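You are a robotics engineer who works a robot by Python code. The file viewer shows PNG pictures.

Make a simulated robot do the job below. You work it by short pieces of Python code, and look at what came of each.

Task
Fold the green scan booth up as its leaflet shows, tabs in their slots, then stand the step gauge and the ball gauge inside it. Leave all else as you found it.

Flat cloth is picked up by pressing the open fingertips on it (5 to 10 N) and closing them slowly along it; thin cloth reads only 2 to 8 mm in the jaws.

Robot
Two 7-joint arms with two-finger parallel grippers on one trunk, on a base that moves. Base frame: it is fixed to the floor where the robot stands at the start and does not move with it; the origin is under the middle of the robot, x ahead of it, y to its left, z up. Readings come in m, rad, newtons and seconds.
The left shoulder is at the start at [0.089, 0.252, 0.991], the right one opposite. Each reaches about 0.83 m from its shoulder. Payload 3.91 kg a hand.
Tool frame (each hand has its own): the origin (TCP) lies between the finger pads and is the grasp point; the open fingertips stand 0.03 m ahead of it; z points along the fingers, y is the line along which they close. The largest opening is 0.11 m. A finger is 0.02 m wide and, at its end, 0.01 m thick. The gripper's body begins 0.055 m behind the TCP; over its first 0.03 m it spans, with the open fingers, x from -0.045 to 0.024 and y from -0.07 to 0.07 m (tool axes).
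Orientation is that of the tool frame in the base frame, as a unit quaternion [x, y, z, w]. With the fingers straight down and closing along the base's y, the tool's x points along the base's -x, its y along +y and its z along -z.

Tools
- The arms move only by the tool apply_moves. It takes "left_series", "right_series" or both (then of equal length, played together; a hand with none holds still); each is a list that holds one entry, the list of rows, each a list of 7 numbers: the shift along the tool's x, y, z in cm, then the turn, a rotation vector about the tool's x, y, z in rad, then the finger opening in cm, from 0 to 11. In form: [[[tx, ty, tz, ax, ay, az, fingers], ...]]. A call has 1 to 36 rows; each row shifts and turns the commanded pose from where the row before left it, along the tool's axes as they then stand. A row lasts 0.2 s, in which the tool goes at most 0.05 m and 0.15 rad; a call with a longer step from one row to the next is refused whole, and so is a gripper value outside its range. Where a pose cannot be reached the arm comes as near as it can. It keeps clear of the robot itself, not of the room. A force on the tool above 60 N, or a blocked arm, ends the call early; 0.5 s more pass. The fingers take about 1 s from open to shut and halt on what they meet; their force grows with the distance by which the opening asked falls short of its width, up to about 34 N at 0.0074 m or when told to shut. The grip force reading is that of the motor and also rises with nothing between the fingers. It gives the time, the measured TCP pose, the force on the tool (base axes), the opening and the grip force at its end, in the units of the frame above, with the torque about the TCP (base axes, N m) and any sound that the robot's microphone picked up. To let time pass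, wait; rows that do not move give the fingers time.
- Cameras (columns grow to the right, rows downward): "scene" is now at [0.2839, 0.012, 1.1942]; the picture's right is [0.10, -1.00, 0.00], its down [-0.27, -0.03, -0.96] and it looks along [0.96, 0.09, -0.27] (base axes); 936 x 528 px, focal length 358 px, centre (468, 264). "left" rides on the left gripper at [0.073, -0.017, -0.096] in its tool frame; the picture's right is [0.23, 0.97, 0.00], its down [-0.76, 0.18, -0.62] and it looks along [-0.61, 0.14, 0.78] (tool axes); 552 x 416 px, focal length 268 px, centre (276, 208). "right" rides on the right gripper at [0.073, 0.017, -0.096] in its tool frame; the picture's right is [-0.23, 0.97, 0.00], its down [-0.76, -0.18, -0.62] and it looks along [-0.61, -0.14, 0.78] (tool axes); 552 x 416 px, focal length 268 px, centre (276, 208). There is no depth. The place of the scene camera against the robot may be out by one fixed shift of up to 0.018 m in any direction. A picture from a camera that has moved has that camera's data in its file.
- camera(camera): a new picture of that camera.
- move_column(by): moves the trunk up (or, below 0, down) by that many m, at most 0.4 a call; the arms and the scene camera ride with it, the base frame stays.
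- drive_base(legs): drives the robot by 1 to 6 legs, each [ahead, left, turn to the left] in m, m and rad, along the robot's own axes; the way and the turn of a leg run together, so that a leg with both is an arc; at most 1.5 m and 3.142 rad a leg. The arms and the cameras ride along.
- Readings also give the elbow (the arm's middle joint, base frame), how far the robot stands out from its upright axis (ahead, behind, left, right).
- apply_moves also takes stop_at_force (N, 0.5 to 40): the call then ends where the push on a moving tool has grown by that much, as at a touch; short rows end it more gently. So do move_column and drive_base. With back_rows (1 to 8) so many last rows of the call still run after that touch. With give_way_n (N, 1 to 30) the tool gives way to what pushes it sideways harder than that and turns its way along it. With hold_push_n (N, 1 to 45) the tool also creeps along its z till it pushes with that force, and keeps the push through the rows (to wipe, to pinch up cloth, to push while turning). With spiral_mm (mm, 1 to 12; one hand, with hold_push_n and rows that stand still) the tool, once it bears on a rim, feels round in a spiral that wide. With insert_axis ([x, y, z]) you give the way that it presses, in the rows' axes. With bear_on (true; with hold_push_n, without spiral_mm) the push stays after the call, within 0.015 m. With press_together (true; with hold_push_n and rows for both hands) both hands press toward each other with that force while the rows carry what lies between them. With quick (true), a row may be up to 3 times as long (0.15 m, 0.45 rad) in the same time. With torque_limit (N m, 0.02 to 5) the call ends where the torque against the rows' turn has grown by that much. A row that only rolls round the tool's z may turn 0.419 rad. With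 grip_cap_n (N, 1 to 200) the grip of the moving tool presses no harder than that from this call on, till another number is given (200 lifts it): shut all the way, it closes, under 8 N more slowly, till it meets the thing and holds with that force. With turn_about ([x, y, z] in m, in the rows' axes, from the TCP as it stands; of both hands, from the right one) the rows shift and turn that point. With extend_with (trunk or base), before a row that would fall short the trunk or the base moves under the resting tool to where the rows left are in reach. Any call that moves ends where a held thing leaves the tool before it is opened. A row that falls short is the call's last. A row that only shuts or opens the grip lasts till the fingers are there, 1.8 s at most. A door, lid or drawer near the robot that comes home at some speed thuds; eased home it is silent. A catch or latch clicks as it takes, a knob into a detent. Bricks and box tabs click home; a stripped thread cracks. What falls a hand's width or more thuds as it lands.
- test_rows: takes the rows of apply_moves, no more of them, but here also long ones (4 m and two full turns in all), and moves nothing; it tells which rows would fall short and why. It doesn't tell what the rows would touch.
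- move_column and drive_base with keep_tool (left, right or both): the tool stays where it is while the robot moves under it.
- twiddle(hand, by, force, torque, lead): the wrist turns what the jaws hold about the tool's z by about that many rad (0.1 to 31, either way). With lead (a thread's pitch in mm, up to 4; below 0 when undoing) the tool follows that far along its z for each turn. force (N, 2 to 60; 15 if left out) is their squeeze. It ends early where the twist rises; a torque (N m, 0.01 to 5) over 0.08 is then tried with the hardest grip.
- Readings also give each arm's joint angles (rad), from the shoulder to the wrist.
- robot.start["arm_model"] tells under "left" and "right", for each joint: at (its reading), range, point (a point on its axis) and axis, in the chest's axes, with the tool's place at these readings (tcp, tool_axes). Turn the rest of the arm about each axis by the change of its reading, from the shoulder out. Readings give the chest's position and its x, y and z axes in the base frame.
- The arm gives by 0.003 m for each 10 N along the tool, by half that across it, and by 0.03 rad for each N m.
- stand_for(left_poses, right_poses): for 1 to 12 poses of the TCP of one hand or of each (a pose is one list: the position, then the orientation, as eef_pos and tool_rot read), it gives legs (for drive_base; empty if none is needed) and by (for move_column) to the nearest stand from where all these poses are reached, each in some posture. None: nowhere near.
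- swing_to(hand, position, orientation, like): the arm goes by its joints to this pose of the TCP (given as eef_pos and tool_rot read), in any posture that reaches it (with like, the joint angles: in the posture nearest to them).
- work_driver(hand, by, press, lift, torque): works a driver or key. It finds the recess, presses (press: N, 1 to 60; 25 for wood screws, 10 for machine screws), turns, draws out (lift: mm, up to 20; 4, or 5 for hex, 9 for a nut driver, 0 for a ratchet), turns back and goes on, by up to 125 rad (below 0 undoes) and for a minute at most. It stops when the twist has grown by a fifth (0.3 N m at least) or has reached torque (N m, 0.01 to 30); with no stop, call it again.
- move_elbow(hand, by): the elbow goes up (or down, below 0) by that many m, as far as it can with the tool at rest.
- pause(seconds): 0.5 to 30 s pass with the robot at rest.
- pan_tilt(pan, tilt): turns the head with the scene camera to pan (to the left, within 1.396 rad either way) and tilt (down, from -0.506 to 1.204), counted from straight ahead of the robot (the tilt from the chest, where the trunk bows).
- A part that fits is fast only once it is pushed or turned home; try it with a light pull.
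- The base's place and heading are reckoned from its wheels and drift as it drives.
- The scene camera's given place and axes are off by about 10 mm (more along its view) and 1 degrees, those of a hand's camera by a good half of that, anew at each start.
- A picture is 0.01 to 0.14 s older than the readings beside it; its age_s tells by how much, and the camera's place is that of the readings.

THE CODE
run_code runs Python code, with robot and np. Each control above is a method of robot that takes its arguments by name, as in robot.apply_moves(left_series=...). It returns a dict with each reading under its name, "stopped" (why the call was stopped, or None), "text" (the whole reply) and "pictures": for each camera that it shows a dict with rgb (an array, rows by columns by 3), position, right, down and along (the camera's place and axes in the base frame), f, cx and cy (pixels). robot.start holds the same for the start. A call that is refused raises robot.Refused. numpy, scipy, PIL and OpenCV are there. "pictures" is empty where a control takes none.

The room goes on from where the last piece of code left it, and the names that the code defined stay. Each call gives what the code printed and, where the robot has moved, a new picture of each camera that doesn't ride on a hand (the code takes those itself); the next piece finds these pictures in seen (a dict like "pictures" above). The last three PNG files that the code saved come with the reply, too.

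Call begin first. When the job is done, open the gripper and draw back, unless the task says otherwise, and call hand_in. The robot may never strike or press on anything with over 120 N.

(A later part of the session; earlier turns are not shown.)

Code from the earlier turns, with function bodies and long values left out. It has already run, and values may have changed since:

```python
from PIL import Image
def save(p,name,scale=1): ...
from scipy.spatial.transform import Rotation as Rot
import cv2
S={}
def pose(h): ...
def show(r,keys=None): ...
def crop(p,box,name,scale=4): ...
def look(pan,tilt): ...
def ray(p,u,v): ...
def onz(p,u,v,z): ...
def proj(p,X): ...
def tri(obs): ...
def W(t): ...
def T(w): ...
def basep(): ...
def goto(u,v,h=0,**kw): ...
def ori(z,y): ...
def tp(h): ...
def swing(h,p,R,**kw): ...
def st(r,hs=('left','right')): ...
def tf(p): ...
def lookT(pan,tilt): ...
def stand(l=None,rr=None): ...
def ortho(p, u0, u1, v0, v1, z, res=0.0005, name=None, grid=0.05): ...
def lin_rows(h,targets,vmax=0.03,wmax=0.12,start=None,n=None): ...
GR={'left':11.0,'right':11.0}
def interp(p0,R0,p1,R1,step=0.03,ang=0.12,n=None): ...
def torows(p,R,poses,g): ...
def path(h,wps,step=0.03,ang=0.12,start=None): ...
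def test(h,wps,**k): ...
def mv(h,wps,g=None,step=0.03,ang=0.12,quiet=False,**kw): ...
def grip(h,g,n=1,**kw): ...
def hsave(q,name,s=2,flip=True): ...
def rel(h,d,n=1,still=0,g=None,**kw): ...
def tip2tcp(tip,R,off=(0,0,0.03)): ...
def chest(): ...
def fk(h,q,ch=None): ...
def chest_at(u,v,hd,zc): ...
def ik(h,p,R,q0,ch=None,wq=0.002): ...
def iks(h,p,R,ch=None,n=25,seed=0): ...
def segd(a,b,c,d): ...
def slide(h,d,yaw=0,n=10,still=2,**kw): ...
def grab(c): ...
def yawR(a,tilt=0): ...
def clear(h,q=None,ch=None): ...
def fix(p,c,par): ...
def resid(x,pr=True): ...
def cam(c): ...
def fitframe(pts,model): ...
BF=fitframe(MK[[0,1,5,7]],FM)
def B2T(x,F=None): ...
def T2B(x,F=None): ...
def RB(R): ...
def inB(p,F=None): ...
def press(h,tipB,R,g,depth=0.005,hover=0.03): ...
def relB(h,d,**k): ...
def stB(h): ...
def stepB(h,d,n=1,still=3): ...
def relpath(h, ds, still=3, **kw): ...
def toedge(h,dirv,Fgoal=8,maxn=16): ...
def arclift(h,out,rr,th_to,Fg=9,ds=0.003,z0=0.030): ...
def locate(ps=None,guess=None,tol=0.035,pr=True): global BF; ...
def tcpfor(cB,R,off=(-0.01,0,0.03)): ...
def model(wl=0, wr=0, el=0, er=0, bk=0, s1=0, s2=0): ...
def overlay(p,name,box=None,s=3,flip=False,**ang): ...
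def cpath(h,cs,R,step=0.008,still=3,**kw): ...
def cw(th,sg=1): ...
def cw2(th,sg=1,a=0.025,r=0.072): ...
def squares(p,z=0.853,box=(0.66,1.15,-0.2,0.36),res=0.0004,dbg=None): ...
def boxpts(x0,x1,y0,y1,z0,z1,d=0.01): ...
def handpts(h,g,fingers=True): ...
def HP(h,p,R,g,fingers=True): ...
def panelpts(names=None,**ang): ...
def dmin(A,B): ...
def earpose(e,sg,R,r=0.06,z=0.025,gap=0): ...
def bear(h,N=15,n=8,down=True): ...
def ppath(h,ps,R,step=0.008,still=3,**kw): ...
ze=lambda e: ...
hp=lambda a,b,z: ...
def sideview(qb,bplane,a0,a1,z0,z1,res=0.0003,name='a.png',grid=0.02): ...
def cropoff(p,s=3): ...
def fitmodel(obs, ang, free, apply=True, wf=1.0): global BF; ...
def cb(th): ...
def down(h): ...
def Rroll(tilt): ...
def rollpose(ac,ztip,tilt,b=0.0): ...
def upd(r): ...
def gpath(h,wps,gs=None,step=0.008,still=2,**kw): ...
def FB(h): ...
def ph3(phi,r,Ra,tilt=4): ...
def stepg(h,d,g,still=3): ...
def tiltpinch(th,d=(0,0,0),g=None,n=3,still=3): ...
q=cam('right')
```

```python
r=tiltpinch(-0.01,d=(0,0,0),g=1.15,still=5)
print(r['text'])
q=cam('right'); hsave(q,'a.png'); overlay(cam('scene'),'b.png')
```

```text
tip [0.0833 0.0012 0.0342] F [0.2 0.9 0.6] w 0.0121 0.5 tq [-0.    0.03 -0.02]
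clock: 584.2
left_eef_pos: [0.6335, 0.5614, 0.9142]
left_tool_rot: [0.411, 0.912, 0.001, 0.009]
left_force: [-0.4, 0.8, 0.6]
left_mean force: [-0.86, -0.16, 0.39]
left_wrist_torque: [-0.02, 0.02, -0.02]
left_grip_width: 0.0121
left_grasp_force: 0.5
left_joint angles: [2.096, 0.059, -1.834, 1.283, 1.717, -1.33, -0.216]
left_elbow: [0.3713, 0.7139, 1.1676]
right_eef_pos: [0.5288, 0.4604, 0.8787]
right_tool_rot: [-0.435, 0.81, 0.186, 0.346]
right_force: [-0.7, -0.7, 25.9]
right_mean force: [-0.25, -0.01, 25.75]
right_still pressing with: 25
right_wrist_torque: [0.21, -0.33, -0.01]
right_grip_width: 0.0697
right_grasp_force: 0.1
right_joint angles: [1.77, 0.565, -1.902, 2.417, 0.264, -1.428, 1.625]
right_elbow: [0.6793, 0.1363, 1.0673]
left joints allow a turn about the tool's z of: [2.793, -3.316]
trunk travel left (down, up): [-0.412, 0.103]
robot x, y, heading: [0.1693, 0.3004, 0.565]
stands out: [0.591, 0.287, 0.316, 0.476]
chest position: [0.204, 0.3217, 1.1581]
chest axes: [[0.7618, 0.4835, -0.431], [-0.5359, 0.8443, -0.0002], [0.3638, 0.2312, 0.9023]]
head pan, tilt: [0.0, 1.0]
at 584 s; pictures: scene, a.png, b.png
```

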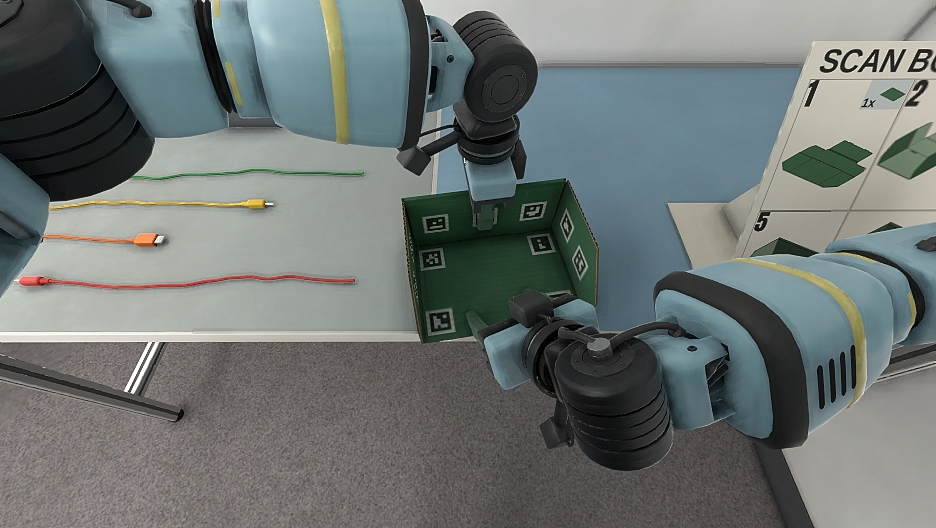

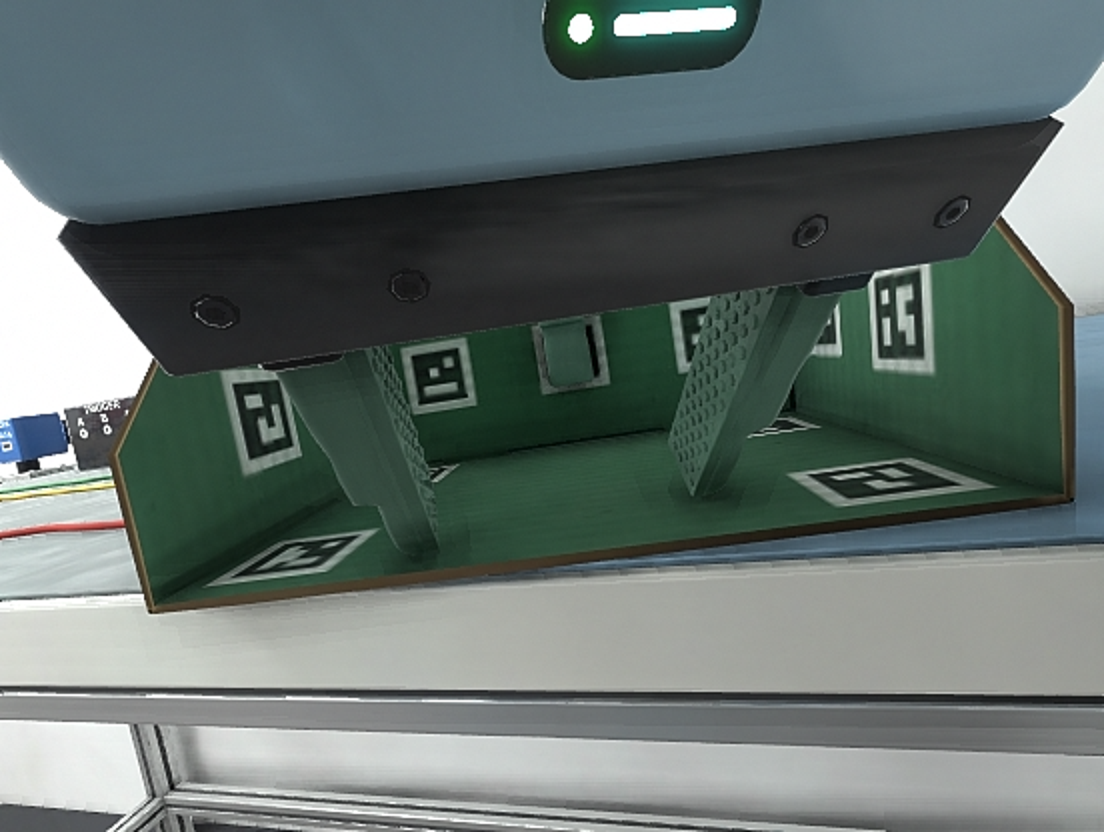

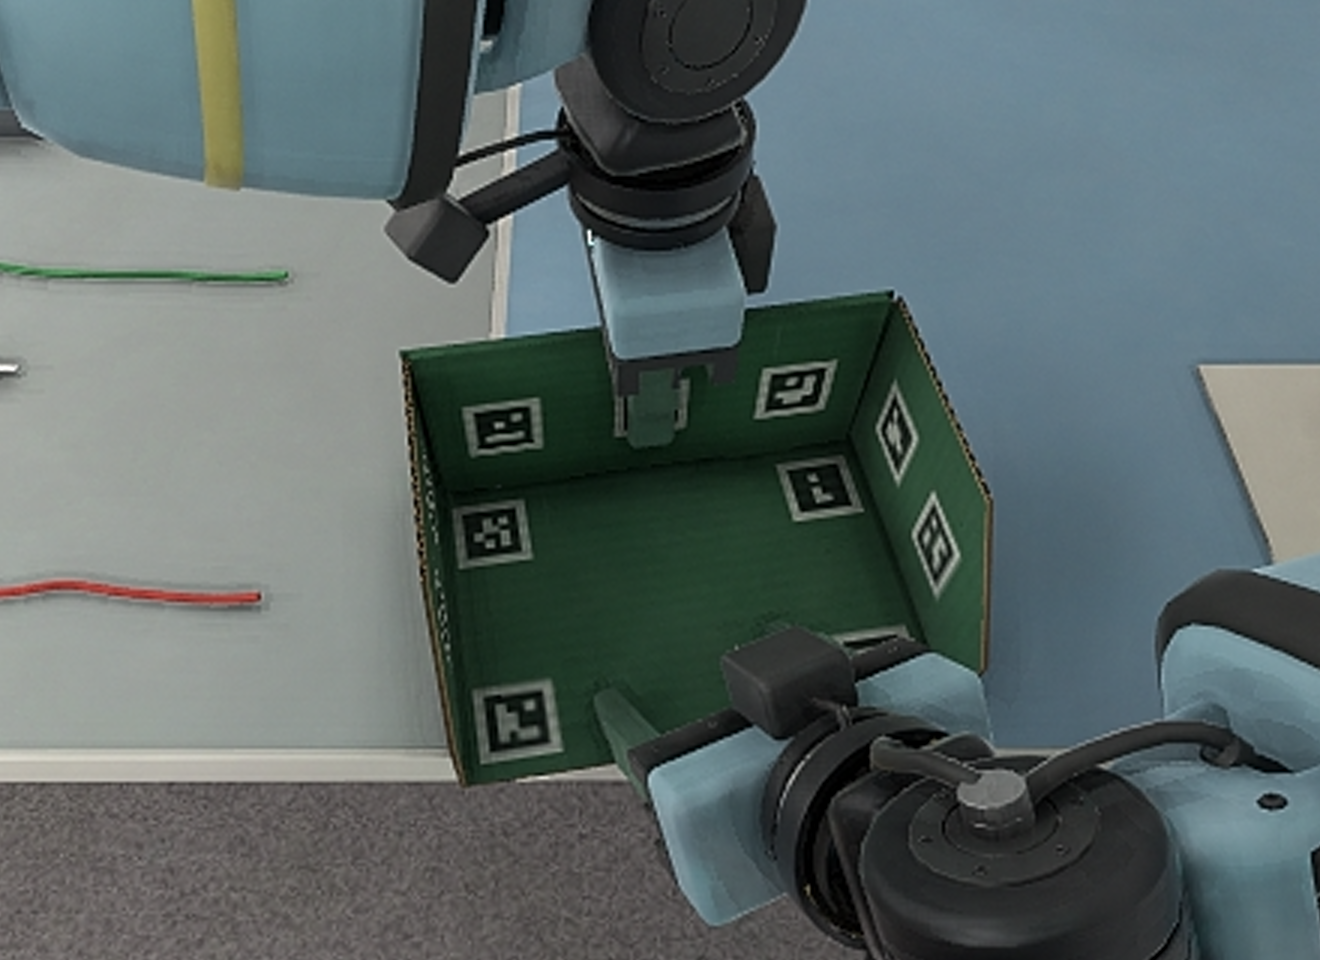

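```python
p=cam('scene'); locate([p])
print(np.round(T2B(tp('left')[0]+tp('left')[1].apply([0,0,0.03])),4))
ortho(inB(p),0.02,0.12,-0.125,0.125,0.0027,res=0.0002,name='a.png',grid=0.01)
def frontview(qb,aplane,b0,b1,z0,z1,res=0.0002,name='a.png',grid=0.01):
    Bb,Z=np.meshgrid(np.arange(b1,b0,-res),np.arange(z1,z0,-res))
    px=proj(qb,np.stack([np.full_like(Bb,aplane),Bb,Z],-1)).astype(np.float32)
    im=cv2.remap(np.asarray(qb['rgb']).astype(np.uint8),px[...,0]-0.5,px[...,1]-0.5,cv2.INTER_CUBIC)
    im=np.ascontiguousarray((255*(im/255.)**0.6).astype(np.uint8))
    for b in np.arange(np.ceil(b0/grid)*grid,b1,grid):
        c=int((b1-b)/res); cv2.putText(im,'%.2f'%b,(c-16,14),0,0.4,(255,0,0),1)
        for z in np.arange(np.ceil(z0/grid)*grid,z1,grid):
            r=int((z1-z)/res); cv2.drawMarker(im,(c,r),(255,0,0),cv2.MARKER_CROSS,4,1); cv2.putText(im,'%.2f'%z,(2,r+4),0,0.4,(255,0,0),1)
    Image.fromarray(im).save(name)
q=cam('right'); frontview(inB(q),0.075,-0.125,0.125,-0.02,0.06,name='b.png')
hsave(cam('left'),'c.png')
```

```text
BF [0.7558 0.1239 0.1671] n 3 err 0.0003
[0.0808 0.0014 0.0342]
at 584 s; pictures: a.png, b.png, c.png
```

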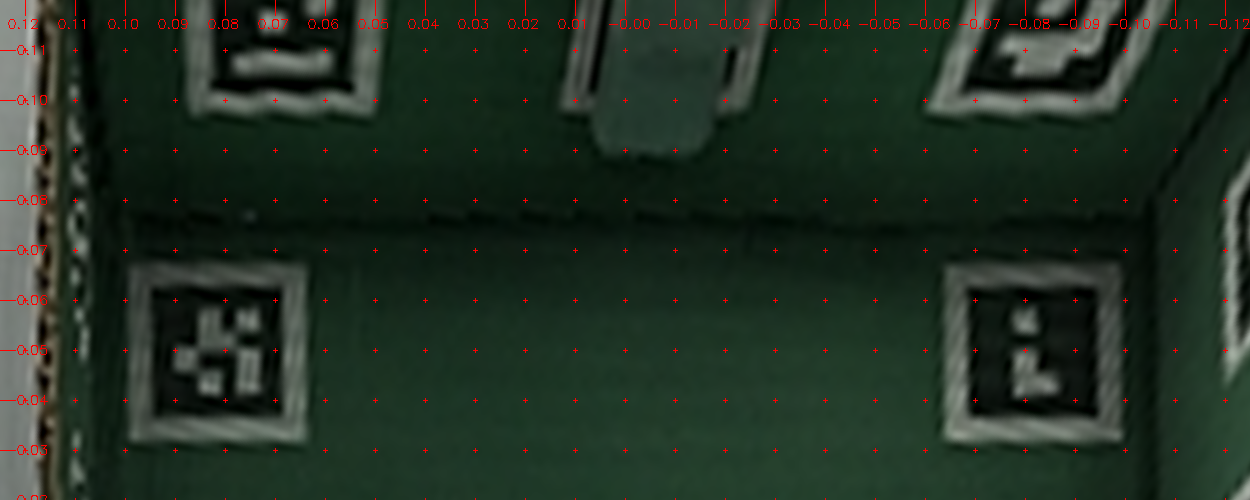

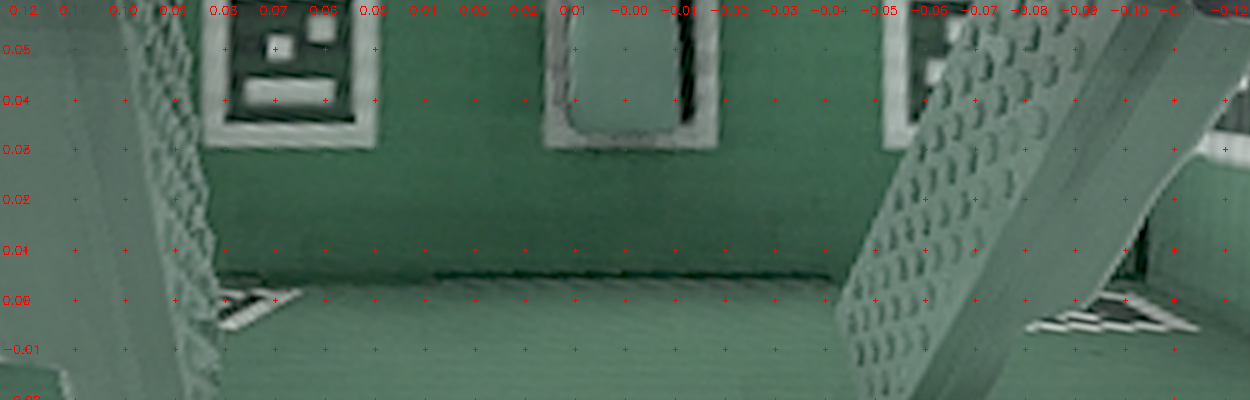

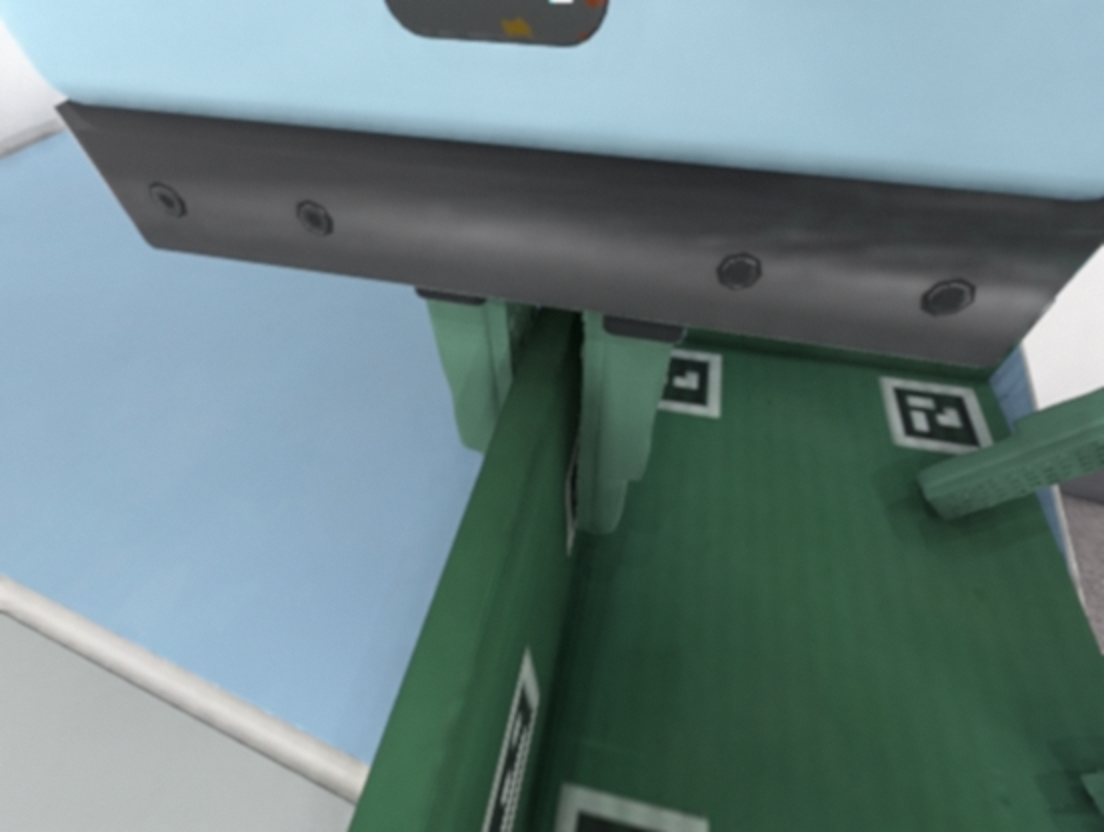

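```python
tiltpinch(0.0,d=(0.002,0,0),g=2.1)
tiltpinch(-0.05,d=(0.0,0,-0.007),n=5)
for i in range(9):
    r=tiltpinch(0,d=(0.001,0,0),n=1)
    if FB('left')[0]<-12 or 'click' in r['text']: break
q=cam('right'); frontview(inB(q),0.075,-0.125,0.125,-0.02,0.06,name='b.png')
```

```text
tip [0.0834 0.0011 0.034 ] F [-0.  -0.5  0.1] w 0.0209 0.0 tq [ 0.04  0.02 -0.02]
tip [ 0.0843 -0.0006  0.028 ] F [ 0.4  0.4 -0.4] w 0.0209 0.0 tq [ 0.04 -0.    0.03]
tip [0.0837 0.001  0.0262] F [0.1 0.7 0.2] w 0.0209 0.0 tq [ 0.01  0.02 -0.01]
tip [0.0857 0.0009 0.027 ] F [-2.6 -1.1  0.7] w 0.0211 1.0 tq [0.02 0.06 0.06]
tip [0.0859 0.001  0.0271] F [-2.5 -1.4 -0.8] w 0.0213 1.4 tq [-0.04  0.09  0.  ]
tip [0.0864 0.001  0.027 ] F [-4.8  0.1 -0.6] w 0.0215 2.2 tq [0.   0.09 0.03]
tip [0.0865 0.0014 0.0262] F [-4.4 -0.7 -0.5] w 0.0216 2.5 tq [-0.04  0.15  0.01]
tip [0.087  0.0014 0.026 ] F [-7.1  1.  -1. ] w 0.022 3.4 tq [0.02 0.24 0.03]
tip [0.0878 0.0009 0.027 ] F [-7.5  1.2 -0.7] w 0.0217 4.0 tq [0.   0.24 0.04]
tip [0.0881 0.0007 0.027 ] F [-7.4  0.4 -0.9] w 0.0217 3.7 tq [0.06 0.24 0.05]
tip [0.0883 0.0002 0.0261] F [-9.9 -0.7 -1. ] w 0.0223 4.0 tq [-0.01  0.28  0.02]
at 596 s; pictures: scene, b.png
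```

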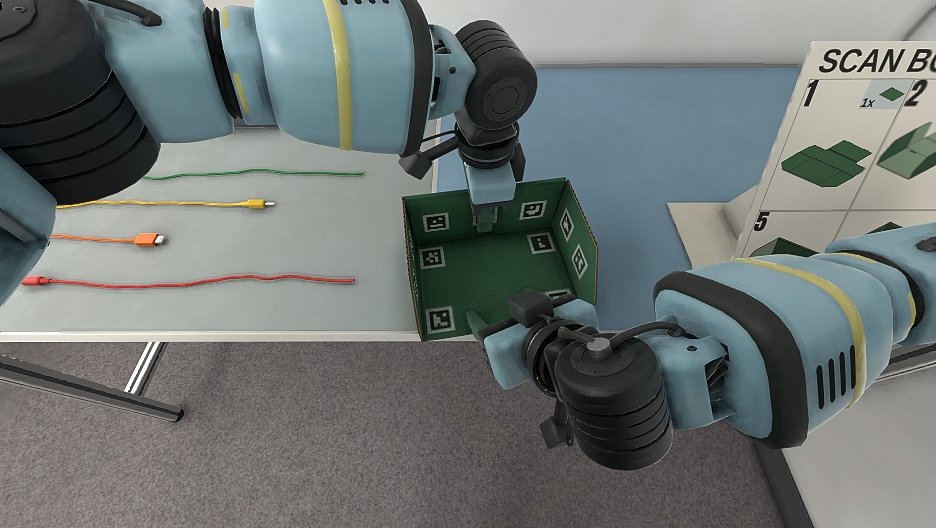

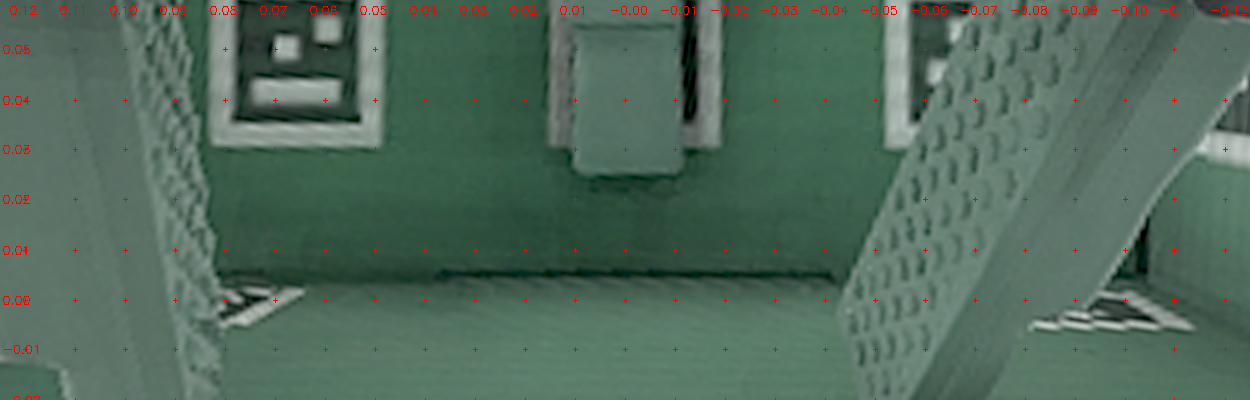

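```python
for i in range(6):
    r=tiltpinch(0,d=(0.0,0,-0.001),n=1)
    if FB('left')[2]>12 or 'click' in r['text']: break
q=cam('right'); frontview(inB(q),0.075,-0.125,0.125,-0.02,0.06,name='b.png')
p=cam('scene'); locate([p]); ortho(inB(p),0.02,0.12,-0.125,0.125,0.0027,res=0.0002,name='a.png',grid=0.01);
print(np.round(T2B(tp('left')[0]+tp('left')[1].apply([0,0,0.03])),4))
```

```text
tip [0.0888 0.0002 0.0261] F [-7.8  0.1  1.4] w 0.0222 3.7 tq [0.05 0.22 0.01]
tip [0.089  0.0003 0.0261] F [-8.6 -0.2  2.7] w 0.0222 3.6 tq [0.02 0.29 0.05]
tip [0.0887 0.     0.0262] F [-8.1  1.2  4.8] w 0.0222 3.9 tq [0.01 0.31 0.01]
tip [0.0894 0.0002 0.0256] F [-8.2  0.4  4.3] w 0.022 3.2 tq [0.01 0.26 0.03]
tip [0.09   0.0001 0.0254] F [-7.3 -0.6  4.9] w 0.022 2.9 tq [0.01 0.26 0.  ]
tip [ 0.0899 -0.0004  0.0236] F [-7.1 -0.3  3.5] w 0.022 3.2 tq [0.04 0.27 0.04]
BF [0.759  0.1241 0.1616] n 3 err 0.0002
[0.0867 0.0005 0.0236]
at 601 s; pictures: scene, b.png, a.png
```

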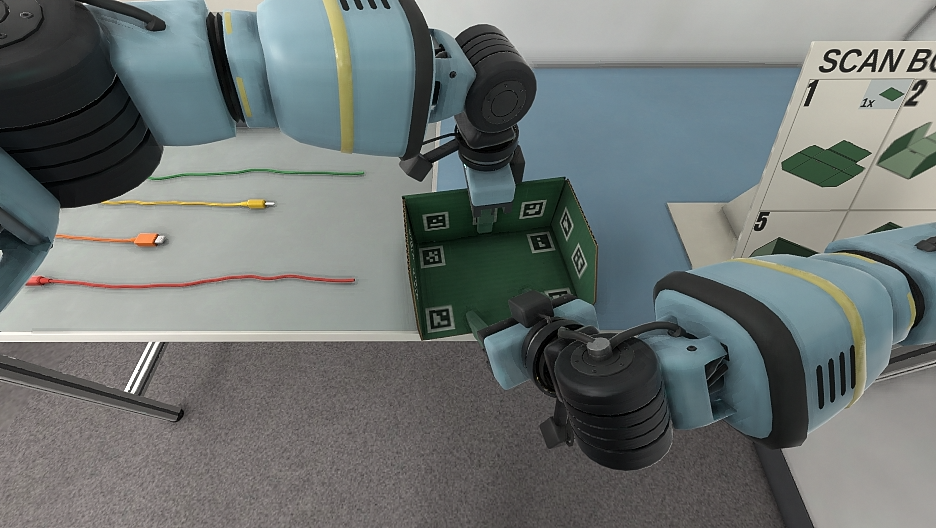

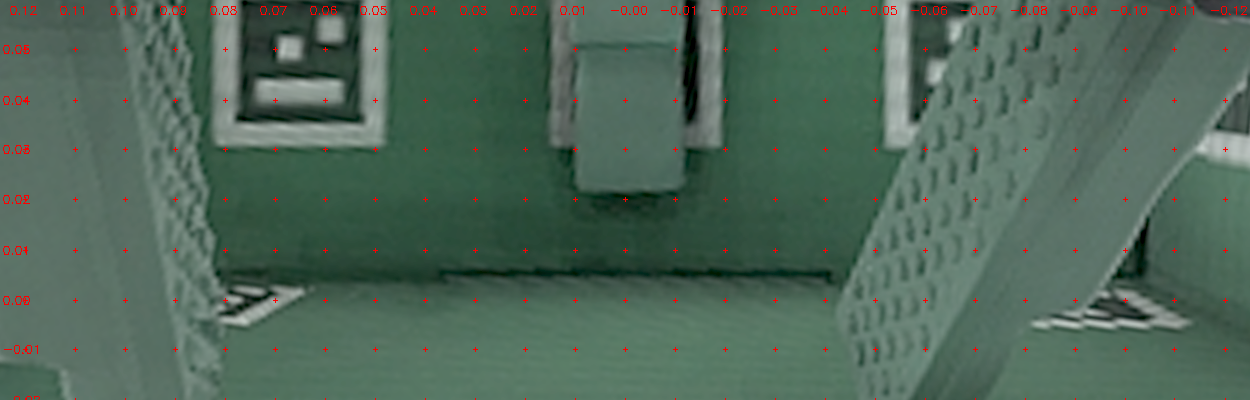

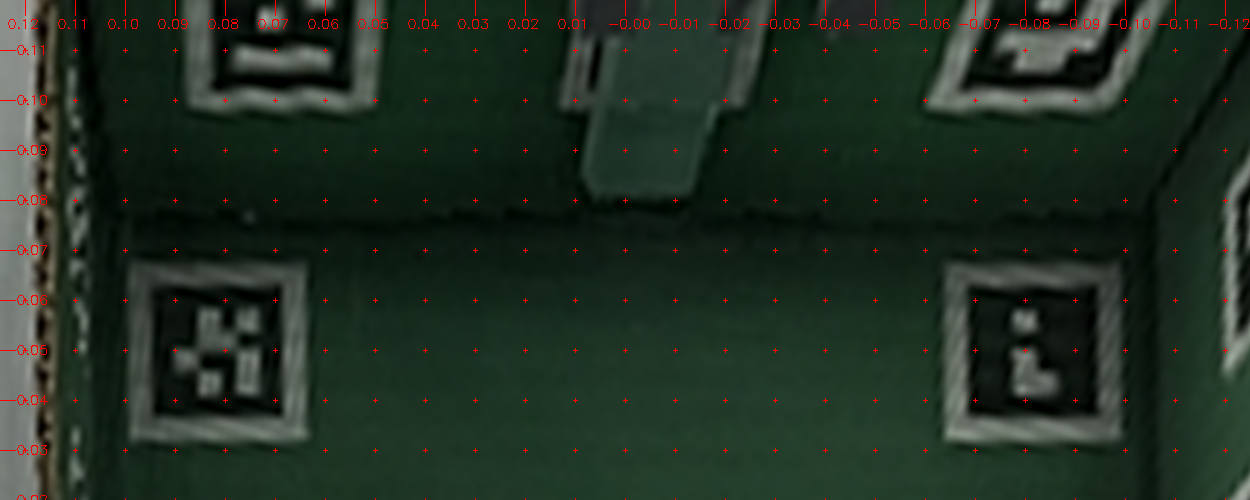

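```python
for i in range(20):
    r=tiltpinch(0,d=(0.0,0,-0.0012),n=1,still=2)
    if FB('left')[2]>22 or 'click' in r['text']: break
q=cam('right'); frontview(inB(q),0.075,-0.125,0.125,-0.02,0.06,name='b.png')
overlay(cam('scene'),'a.png')
```

```text
tip [0.0873 0.001  0.022 ] F [-7.9  0.6  4.6] w 0.022 3.8 tq [ 0.06  0.24 -0.01]
tip [ 0.0865 -0.      0.0208] F [-6.4 -0.5  5.3] w 0.022 3.0 tq [0.01 0.23 0.04]
tip [0.087  0.0003 0.0194] F [-6.5 -0.4  3.5] w 0.022 3.4 tq [0.04 0.27 0.02]
tip [0.0875 0.0003 0.018 ] F [-6.4 -1.1  3.2] w 0.022 3.3 tq [ 0.02  0.24 -0.01]
tip [ 0.0869 -0.0001  0.018 ] F [-6.   0.1  3.9] w 0.022 3.4 tq [-0.    0.27  0.03]
tip [ 0.0869 -0.0001  0.0149] F [-4.7 -0.   3.5] w 0.0219 2.3 tq [-0.    0.16  0.01]
tip [ 0.0873 -0.0005  0.0146] F [-5.9 -0.2  2.9] w 0.022 2.8 tq [-0.02  0.13  0.04]
tip [0.087  0.0015 0.0135] F [-4.  -1.   3.8] w 0.0219 1.3 tq [0.05 0.14 0.05]
tip [0.0871 0.0017 0.0131] F [-5.7 -0.6  5.6] w 0.022 2.3 tq [0.06 0.2  0.02]
tip [0.0877 0.0011 0.0114] F [-4.1  0.4  8.1] w 0.022 3.0 tq [ 0.1   0.22 -0.01]
tip [0.0878 0.0012 0.011 ] F [-4.6 -1.9  8.9] w 0.022 3.2 tq [0.11 0.29 0.  ]
tip [0.0878 0.0012 0.011 ] F [-5.6 -0.6 10.2] w 0.022 2.1 tq [0.12 0.26 0.03]
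tip [0.0887 0.0016 0.0114] F [-5.6  2.1 13.8] w 0.022 2.8 tq [ 0.15  0.29 -0.02]
tip [0.0887 0.0016 0.0114] F [-5.   2.2 14.4] w 0.022 3.0 tq [0.13 0.28 0.02]
tip [0.0887 0.0016 0.0111] F [-5.5  0.6 15. ] w 0.022 2.8 tq [0.2  0.28 0.  ]
tip [0.0889 0.0016 0.0109] F [-5.4  0.6 17.3] w 0.022 3.0 tq [ 0.24  0.27 -0.04]
tip [ 0.0872 -0.0007  0.0113] F [-2.1 -0.6 19.5] w 0.022 2.1 tq [ 0.32  0.48 -0.04]
tip [ 0.0873 -0.0007  0.0109] F [-7.   2.8 22.1] w 0.0219 3.0 tq [0.19 0.38 0.02]
at 614 s; pictures: scene, b.png, a.png
```

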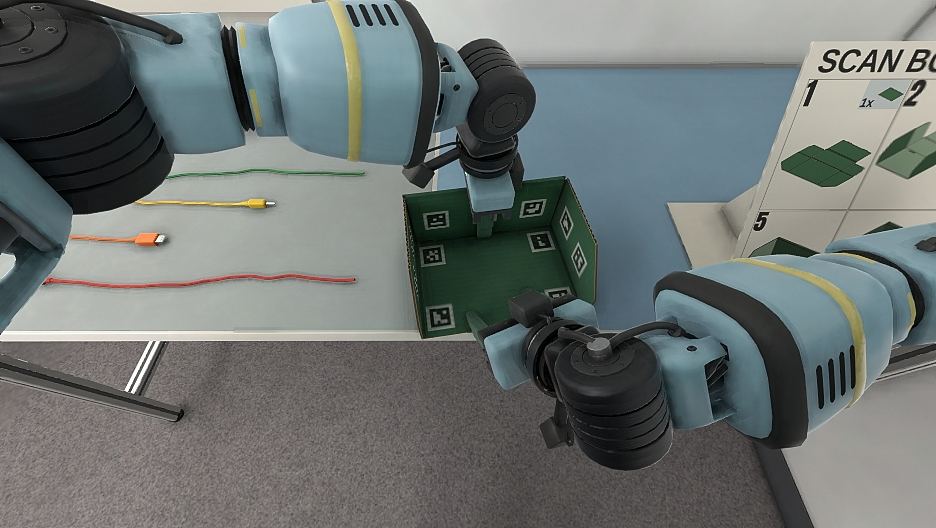

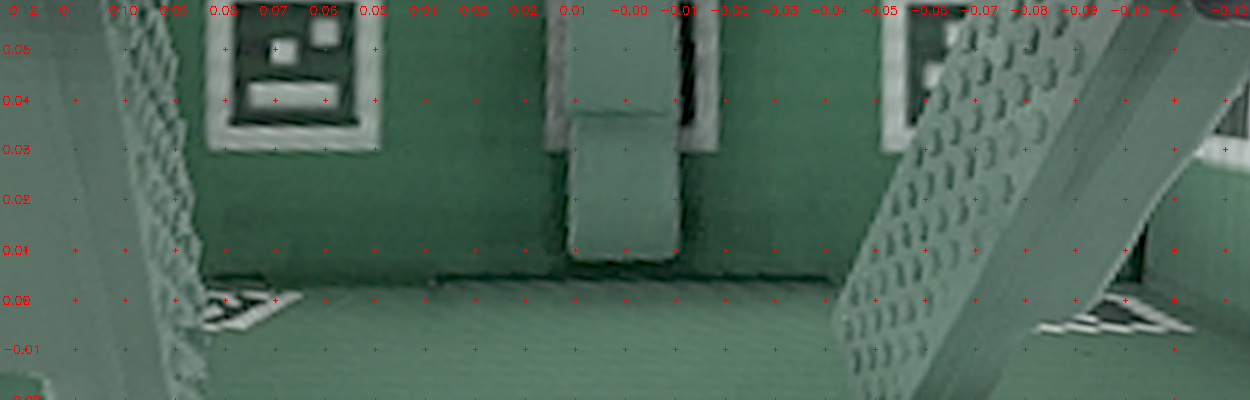

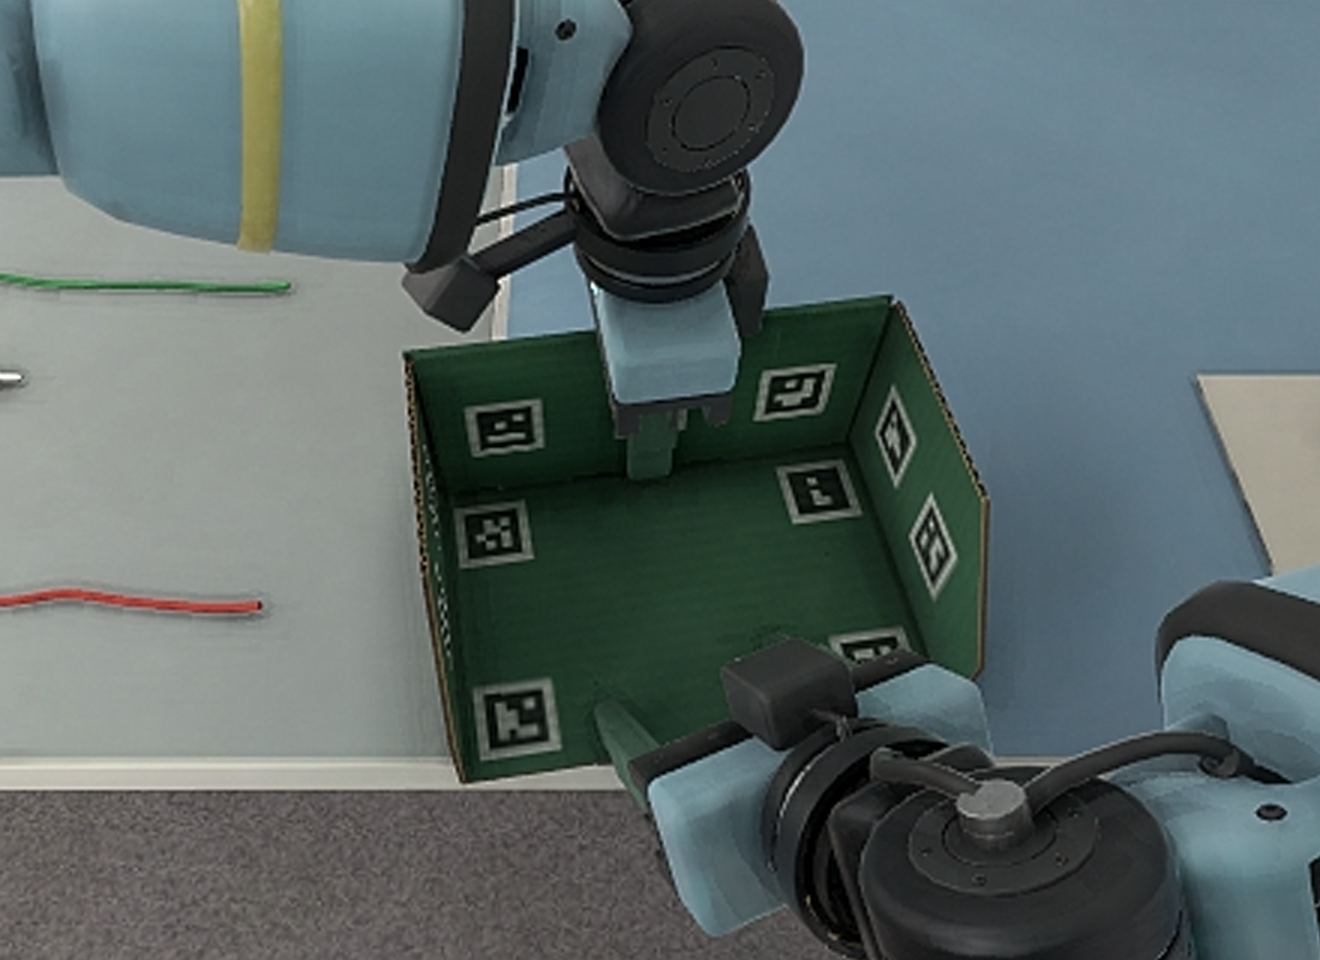

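```python
tiltpinch(0,d=(-0.001,0,0.011),n=4)
tiltpinch(0,d=(-0.001,0,0.005),n=2)
bear('right',42)
locate()
for i in range(8):
    r=tiltpinch(0,d=(0.002,0,0.0002),n=1,still=2)
    if FB('left')[0]<-18 or 'click' in r['text']: break
p=cam('scene'); locate([p]); print(np.round(T2B(tp('left')[0]+tp('left')[1].apply([0,0,0.03])),4)); stB('right')
q=cam('right'); frontview(inB(q),0.075,-0.125,0.125,-0.02,0.06,name='b.png')
```

```text
tip [0.0875 0.0015 0.0133] F [-1.5 -1.6  3. ] w 0.0215 2.5 tq [ 0.23  0.24 -0.03]
tip [0.0876 0.0008 0.0161] F [-1.5 -1.1 -0.6] w 0.0208 0.1 tq [-0.02 -0.01  0.  ]
right p [0.6922 0.1094 0.8787] z [ 0.67  0.3  -0.68] y [-0.41  0.91 -0.  ] F [ 0.7 -1.4 42.4] w 0.0697 0.1 el [ 0.65 -0.24  1.06]
BF [0.7606 0.1244 0.1607] n 3 err 0.0002
tip [0.0863 0.0007 0.0155] F [-3.   1.4  0.1] w 0.0211 1.6 tq [-0.    0.07 -0.05]
tip [0.0866 0.0006 0.0154] F [-4.4  0.6  0.3] w 0.0215 2.5 tq [0.02 0.14 0.02]
tip [0.0879 0.0003 0.0148] F [-8.3  2.1  0.6] w 0.022 3.6 tq [ 0.04  0.2  -0.01]
tip [0.0875 0.0001 0.0146] F [-8.5 -0.3 -2.3] w 0.0221 4.5 tq [ 0.05  0.26 -0.01]
tip [0.0897 0.0002 0.0163] F [-11.2   1.5  -1.4] w 0.0229 6.1 tq [-0.    0.35  0.03]
tip [0.0909 0.0004 0.0156] F [-13.3   0.2  -1.7] w 0.0231 7.0 tq [0.02 0.37 0.  ]
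tip [ 0.091  -0.      0.0164] F [-15.7   0.3  -3.7] w 0.023 8.1 tq [0.   0.4  0.03]
tip [0.092  0.0007 0.0152] F [-14.9  -1.3  -3.5] w 0.023 7.8 tq [0.06 0.4  0.04]
BF [0.7647 0.1247 0.155 ] n 3 err 0.0002
[0.0879 0.0017 0.0152]
right B [-0.0737 -0.0037  0.0298] F [ 1.4  0.1 40.6]
at 624 s; pictures: scene, b.png
```

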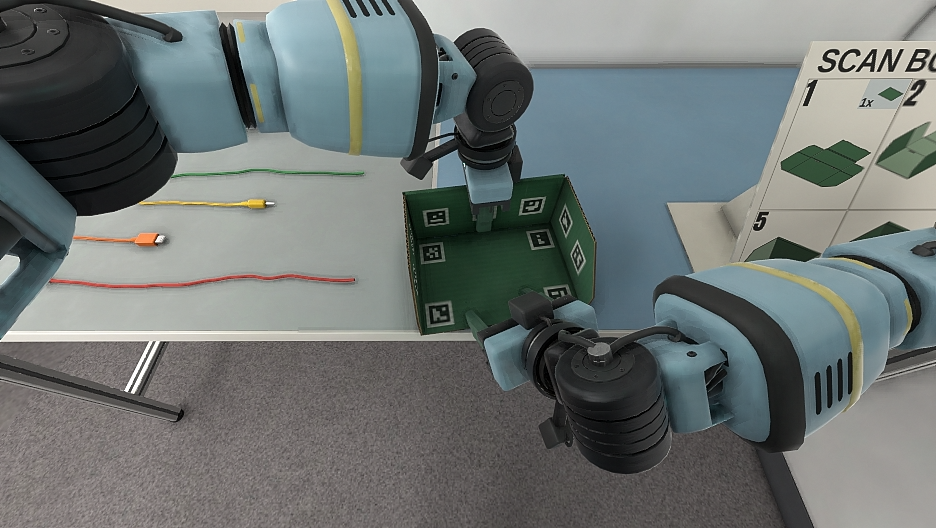

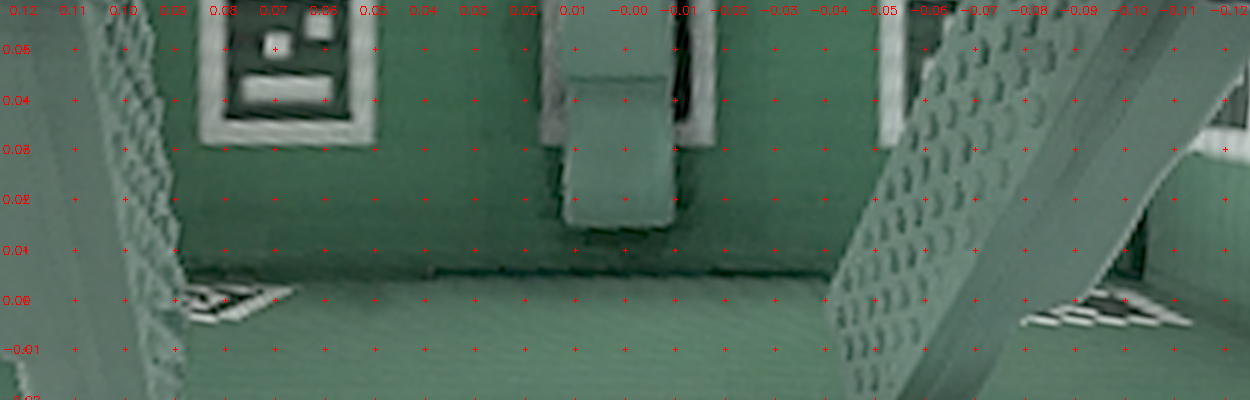

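```python
tiltpinch(0,d=(-0.006,0,0),n=2); tiltpinch(0.05,d=(-0.004,0,0.002),g=3.5)
locate()
mv('left',[rollpose(0.081,0.03,2),rollpose(0.081,0.13,8,0.01)],step=0.015)
mv('left',[rollpose(0.05,0.16,25,0.25)],quiet=True)
rel('right',[0,0,0.03],n=4)
locate()
def aimcam(h,camB,tgtB,pix=(276,105),yhint=(0,1,0)):
    # pose of the TCP that puts the camera at camB and tgtB at the pixel pix
    q=cam(h); p,R=tp(h); cp=R.inv().apply(q['position']-p); o,d=ray(q,*pix); dt=R.inv().apply(d)
    c=B2T(camB); w=B2T(tgtB)-c; w/=np.linalg.norm(w)
    Rn,_=Rot.align_vectors([w,Rot.from_euler('z',BF[2]).apply(np.array(yhint,float))],[dt,[0,1,0]],weights=[1000,1])
    return c-Rn.apply(cp),Rn
overlay(cam('scene'),'a.png')
ps=aimcam('right',[-0.07,0.0,0.06],[0.075,0.0,0.004],pix=(276,70)); print(np.round(T2B(ps[0]),3),np.round(ps[1].as_matrix(),2),dmin(HP('right',*ps,11),panelpts(wl=90,wr=90,bk=90,s1=90,s2=90,el=90,er=90)))
```

```text
tip [0.0884 0.0016 0.0152] F [-6.  -0.9 -4.8] w 0.0216 2.7 tq [0.   0.17 0.02]
tip [0.0875 0.0011 0.0189] F [ 0.5 -0.5 -0.2] w 0.0346 0.1 tq [-0.02  0.01 -0.01]
BF [0.7652 0.1249 0.1553] n 3 err 0.0003
left p [0.8411 0.1518 1.0083] z [ 0.02 -0.14 -0.99] y [ 0.99  0.15 -0.  ] F [ 0.4 -0.3  0.7] w 0.0346 0.0 el [0.69 0.45 1.21]
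right p [0.6933 0.108  0.8914] z [ 0.64  0.29 -0.71] y [-0.41  0.91  0.01] F [ 0.  -0.1 -0.6] w 0.0697 0.0 el [ 0.65 -0.24  1.07]
BF [0.7652 0.1245 0.1556] n 3 err 0.0002
[ 0.059 -0.015  0.07 ] [[-0.52 -0.2   0.83]
 [-0.09  0.98  0.18]
 [-0.85  0.02 -0.53]] 0.0007
at 633 s; pictures: scene, a.png
```

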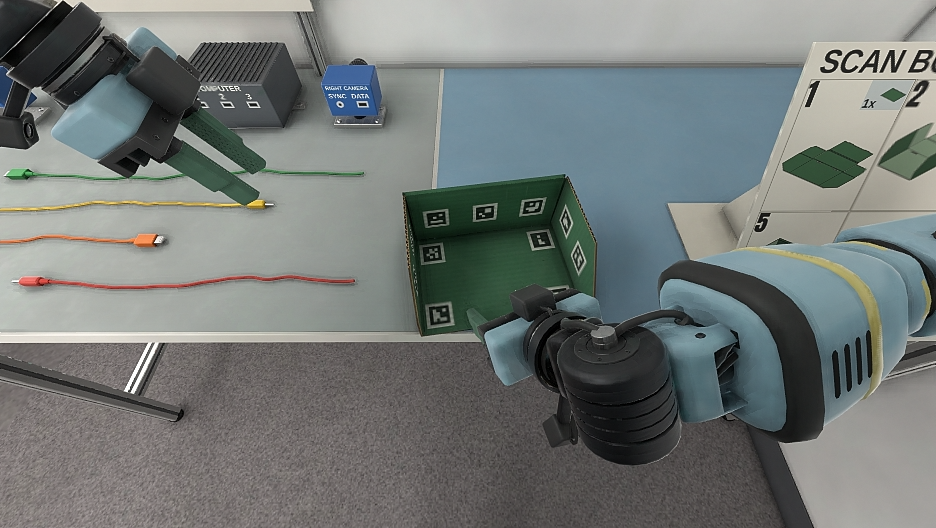

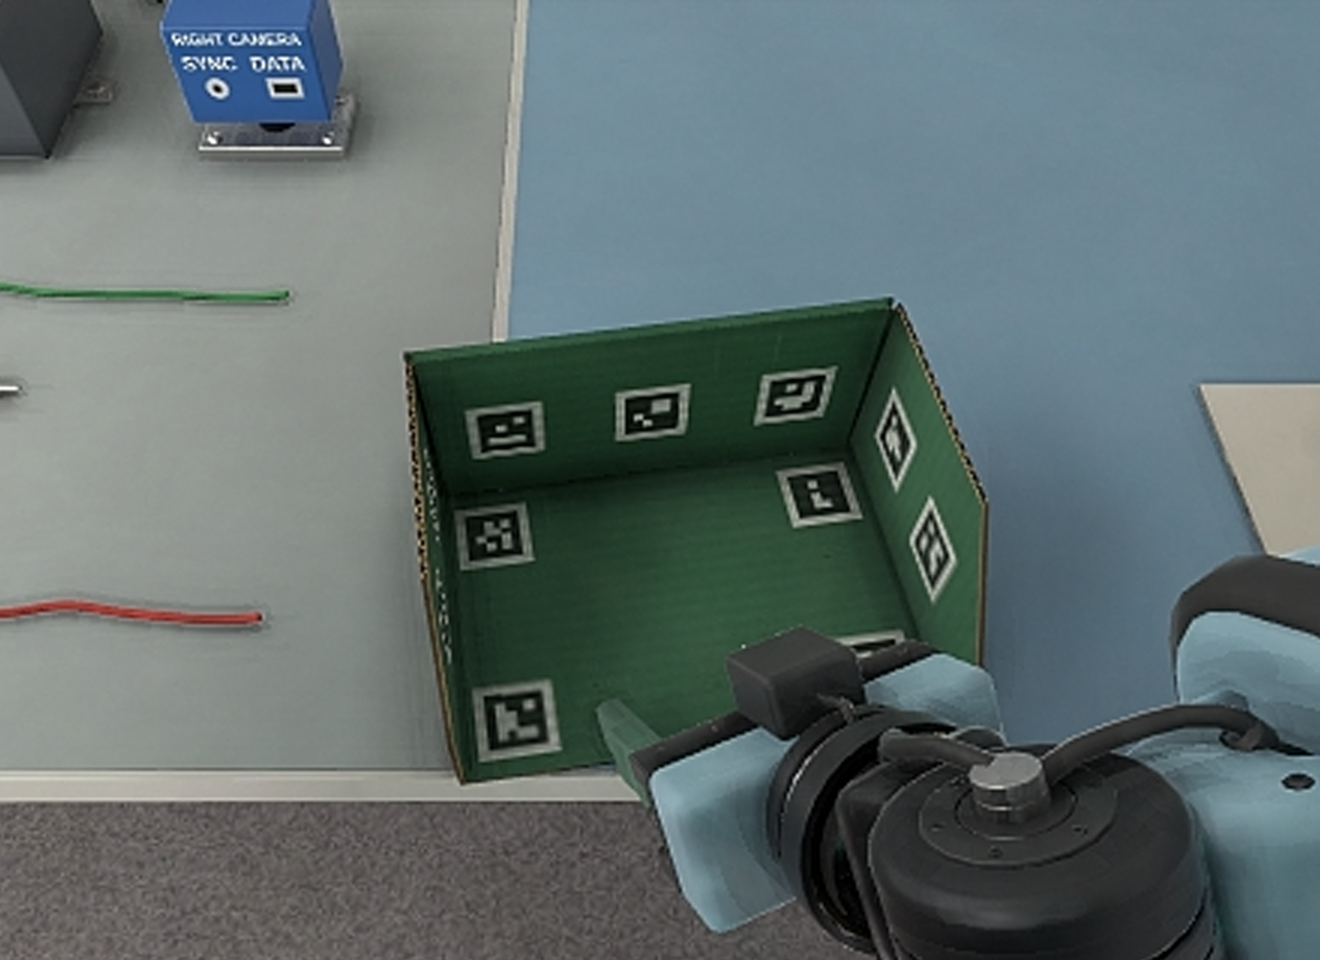

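```python
import inspect
qs=cam('scene'); qr=cam('right'); ql=cam('left')
save(qs,'s.png') if len(inspect.signature(save).parameters)>=2 else None
hsave(qr,'r.png'); hsave(ql,'l.png')
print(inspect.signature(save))
print(inB(qr)['position'], inB(qr)['along'])
```

```text
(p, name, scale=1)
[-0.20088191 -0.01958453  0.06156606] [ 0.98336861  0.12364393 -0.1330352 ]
at 633 s; pictures: s.png, r.png, l.png
```

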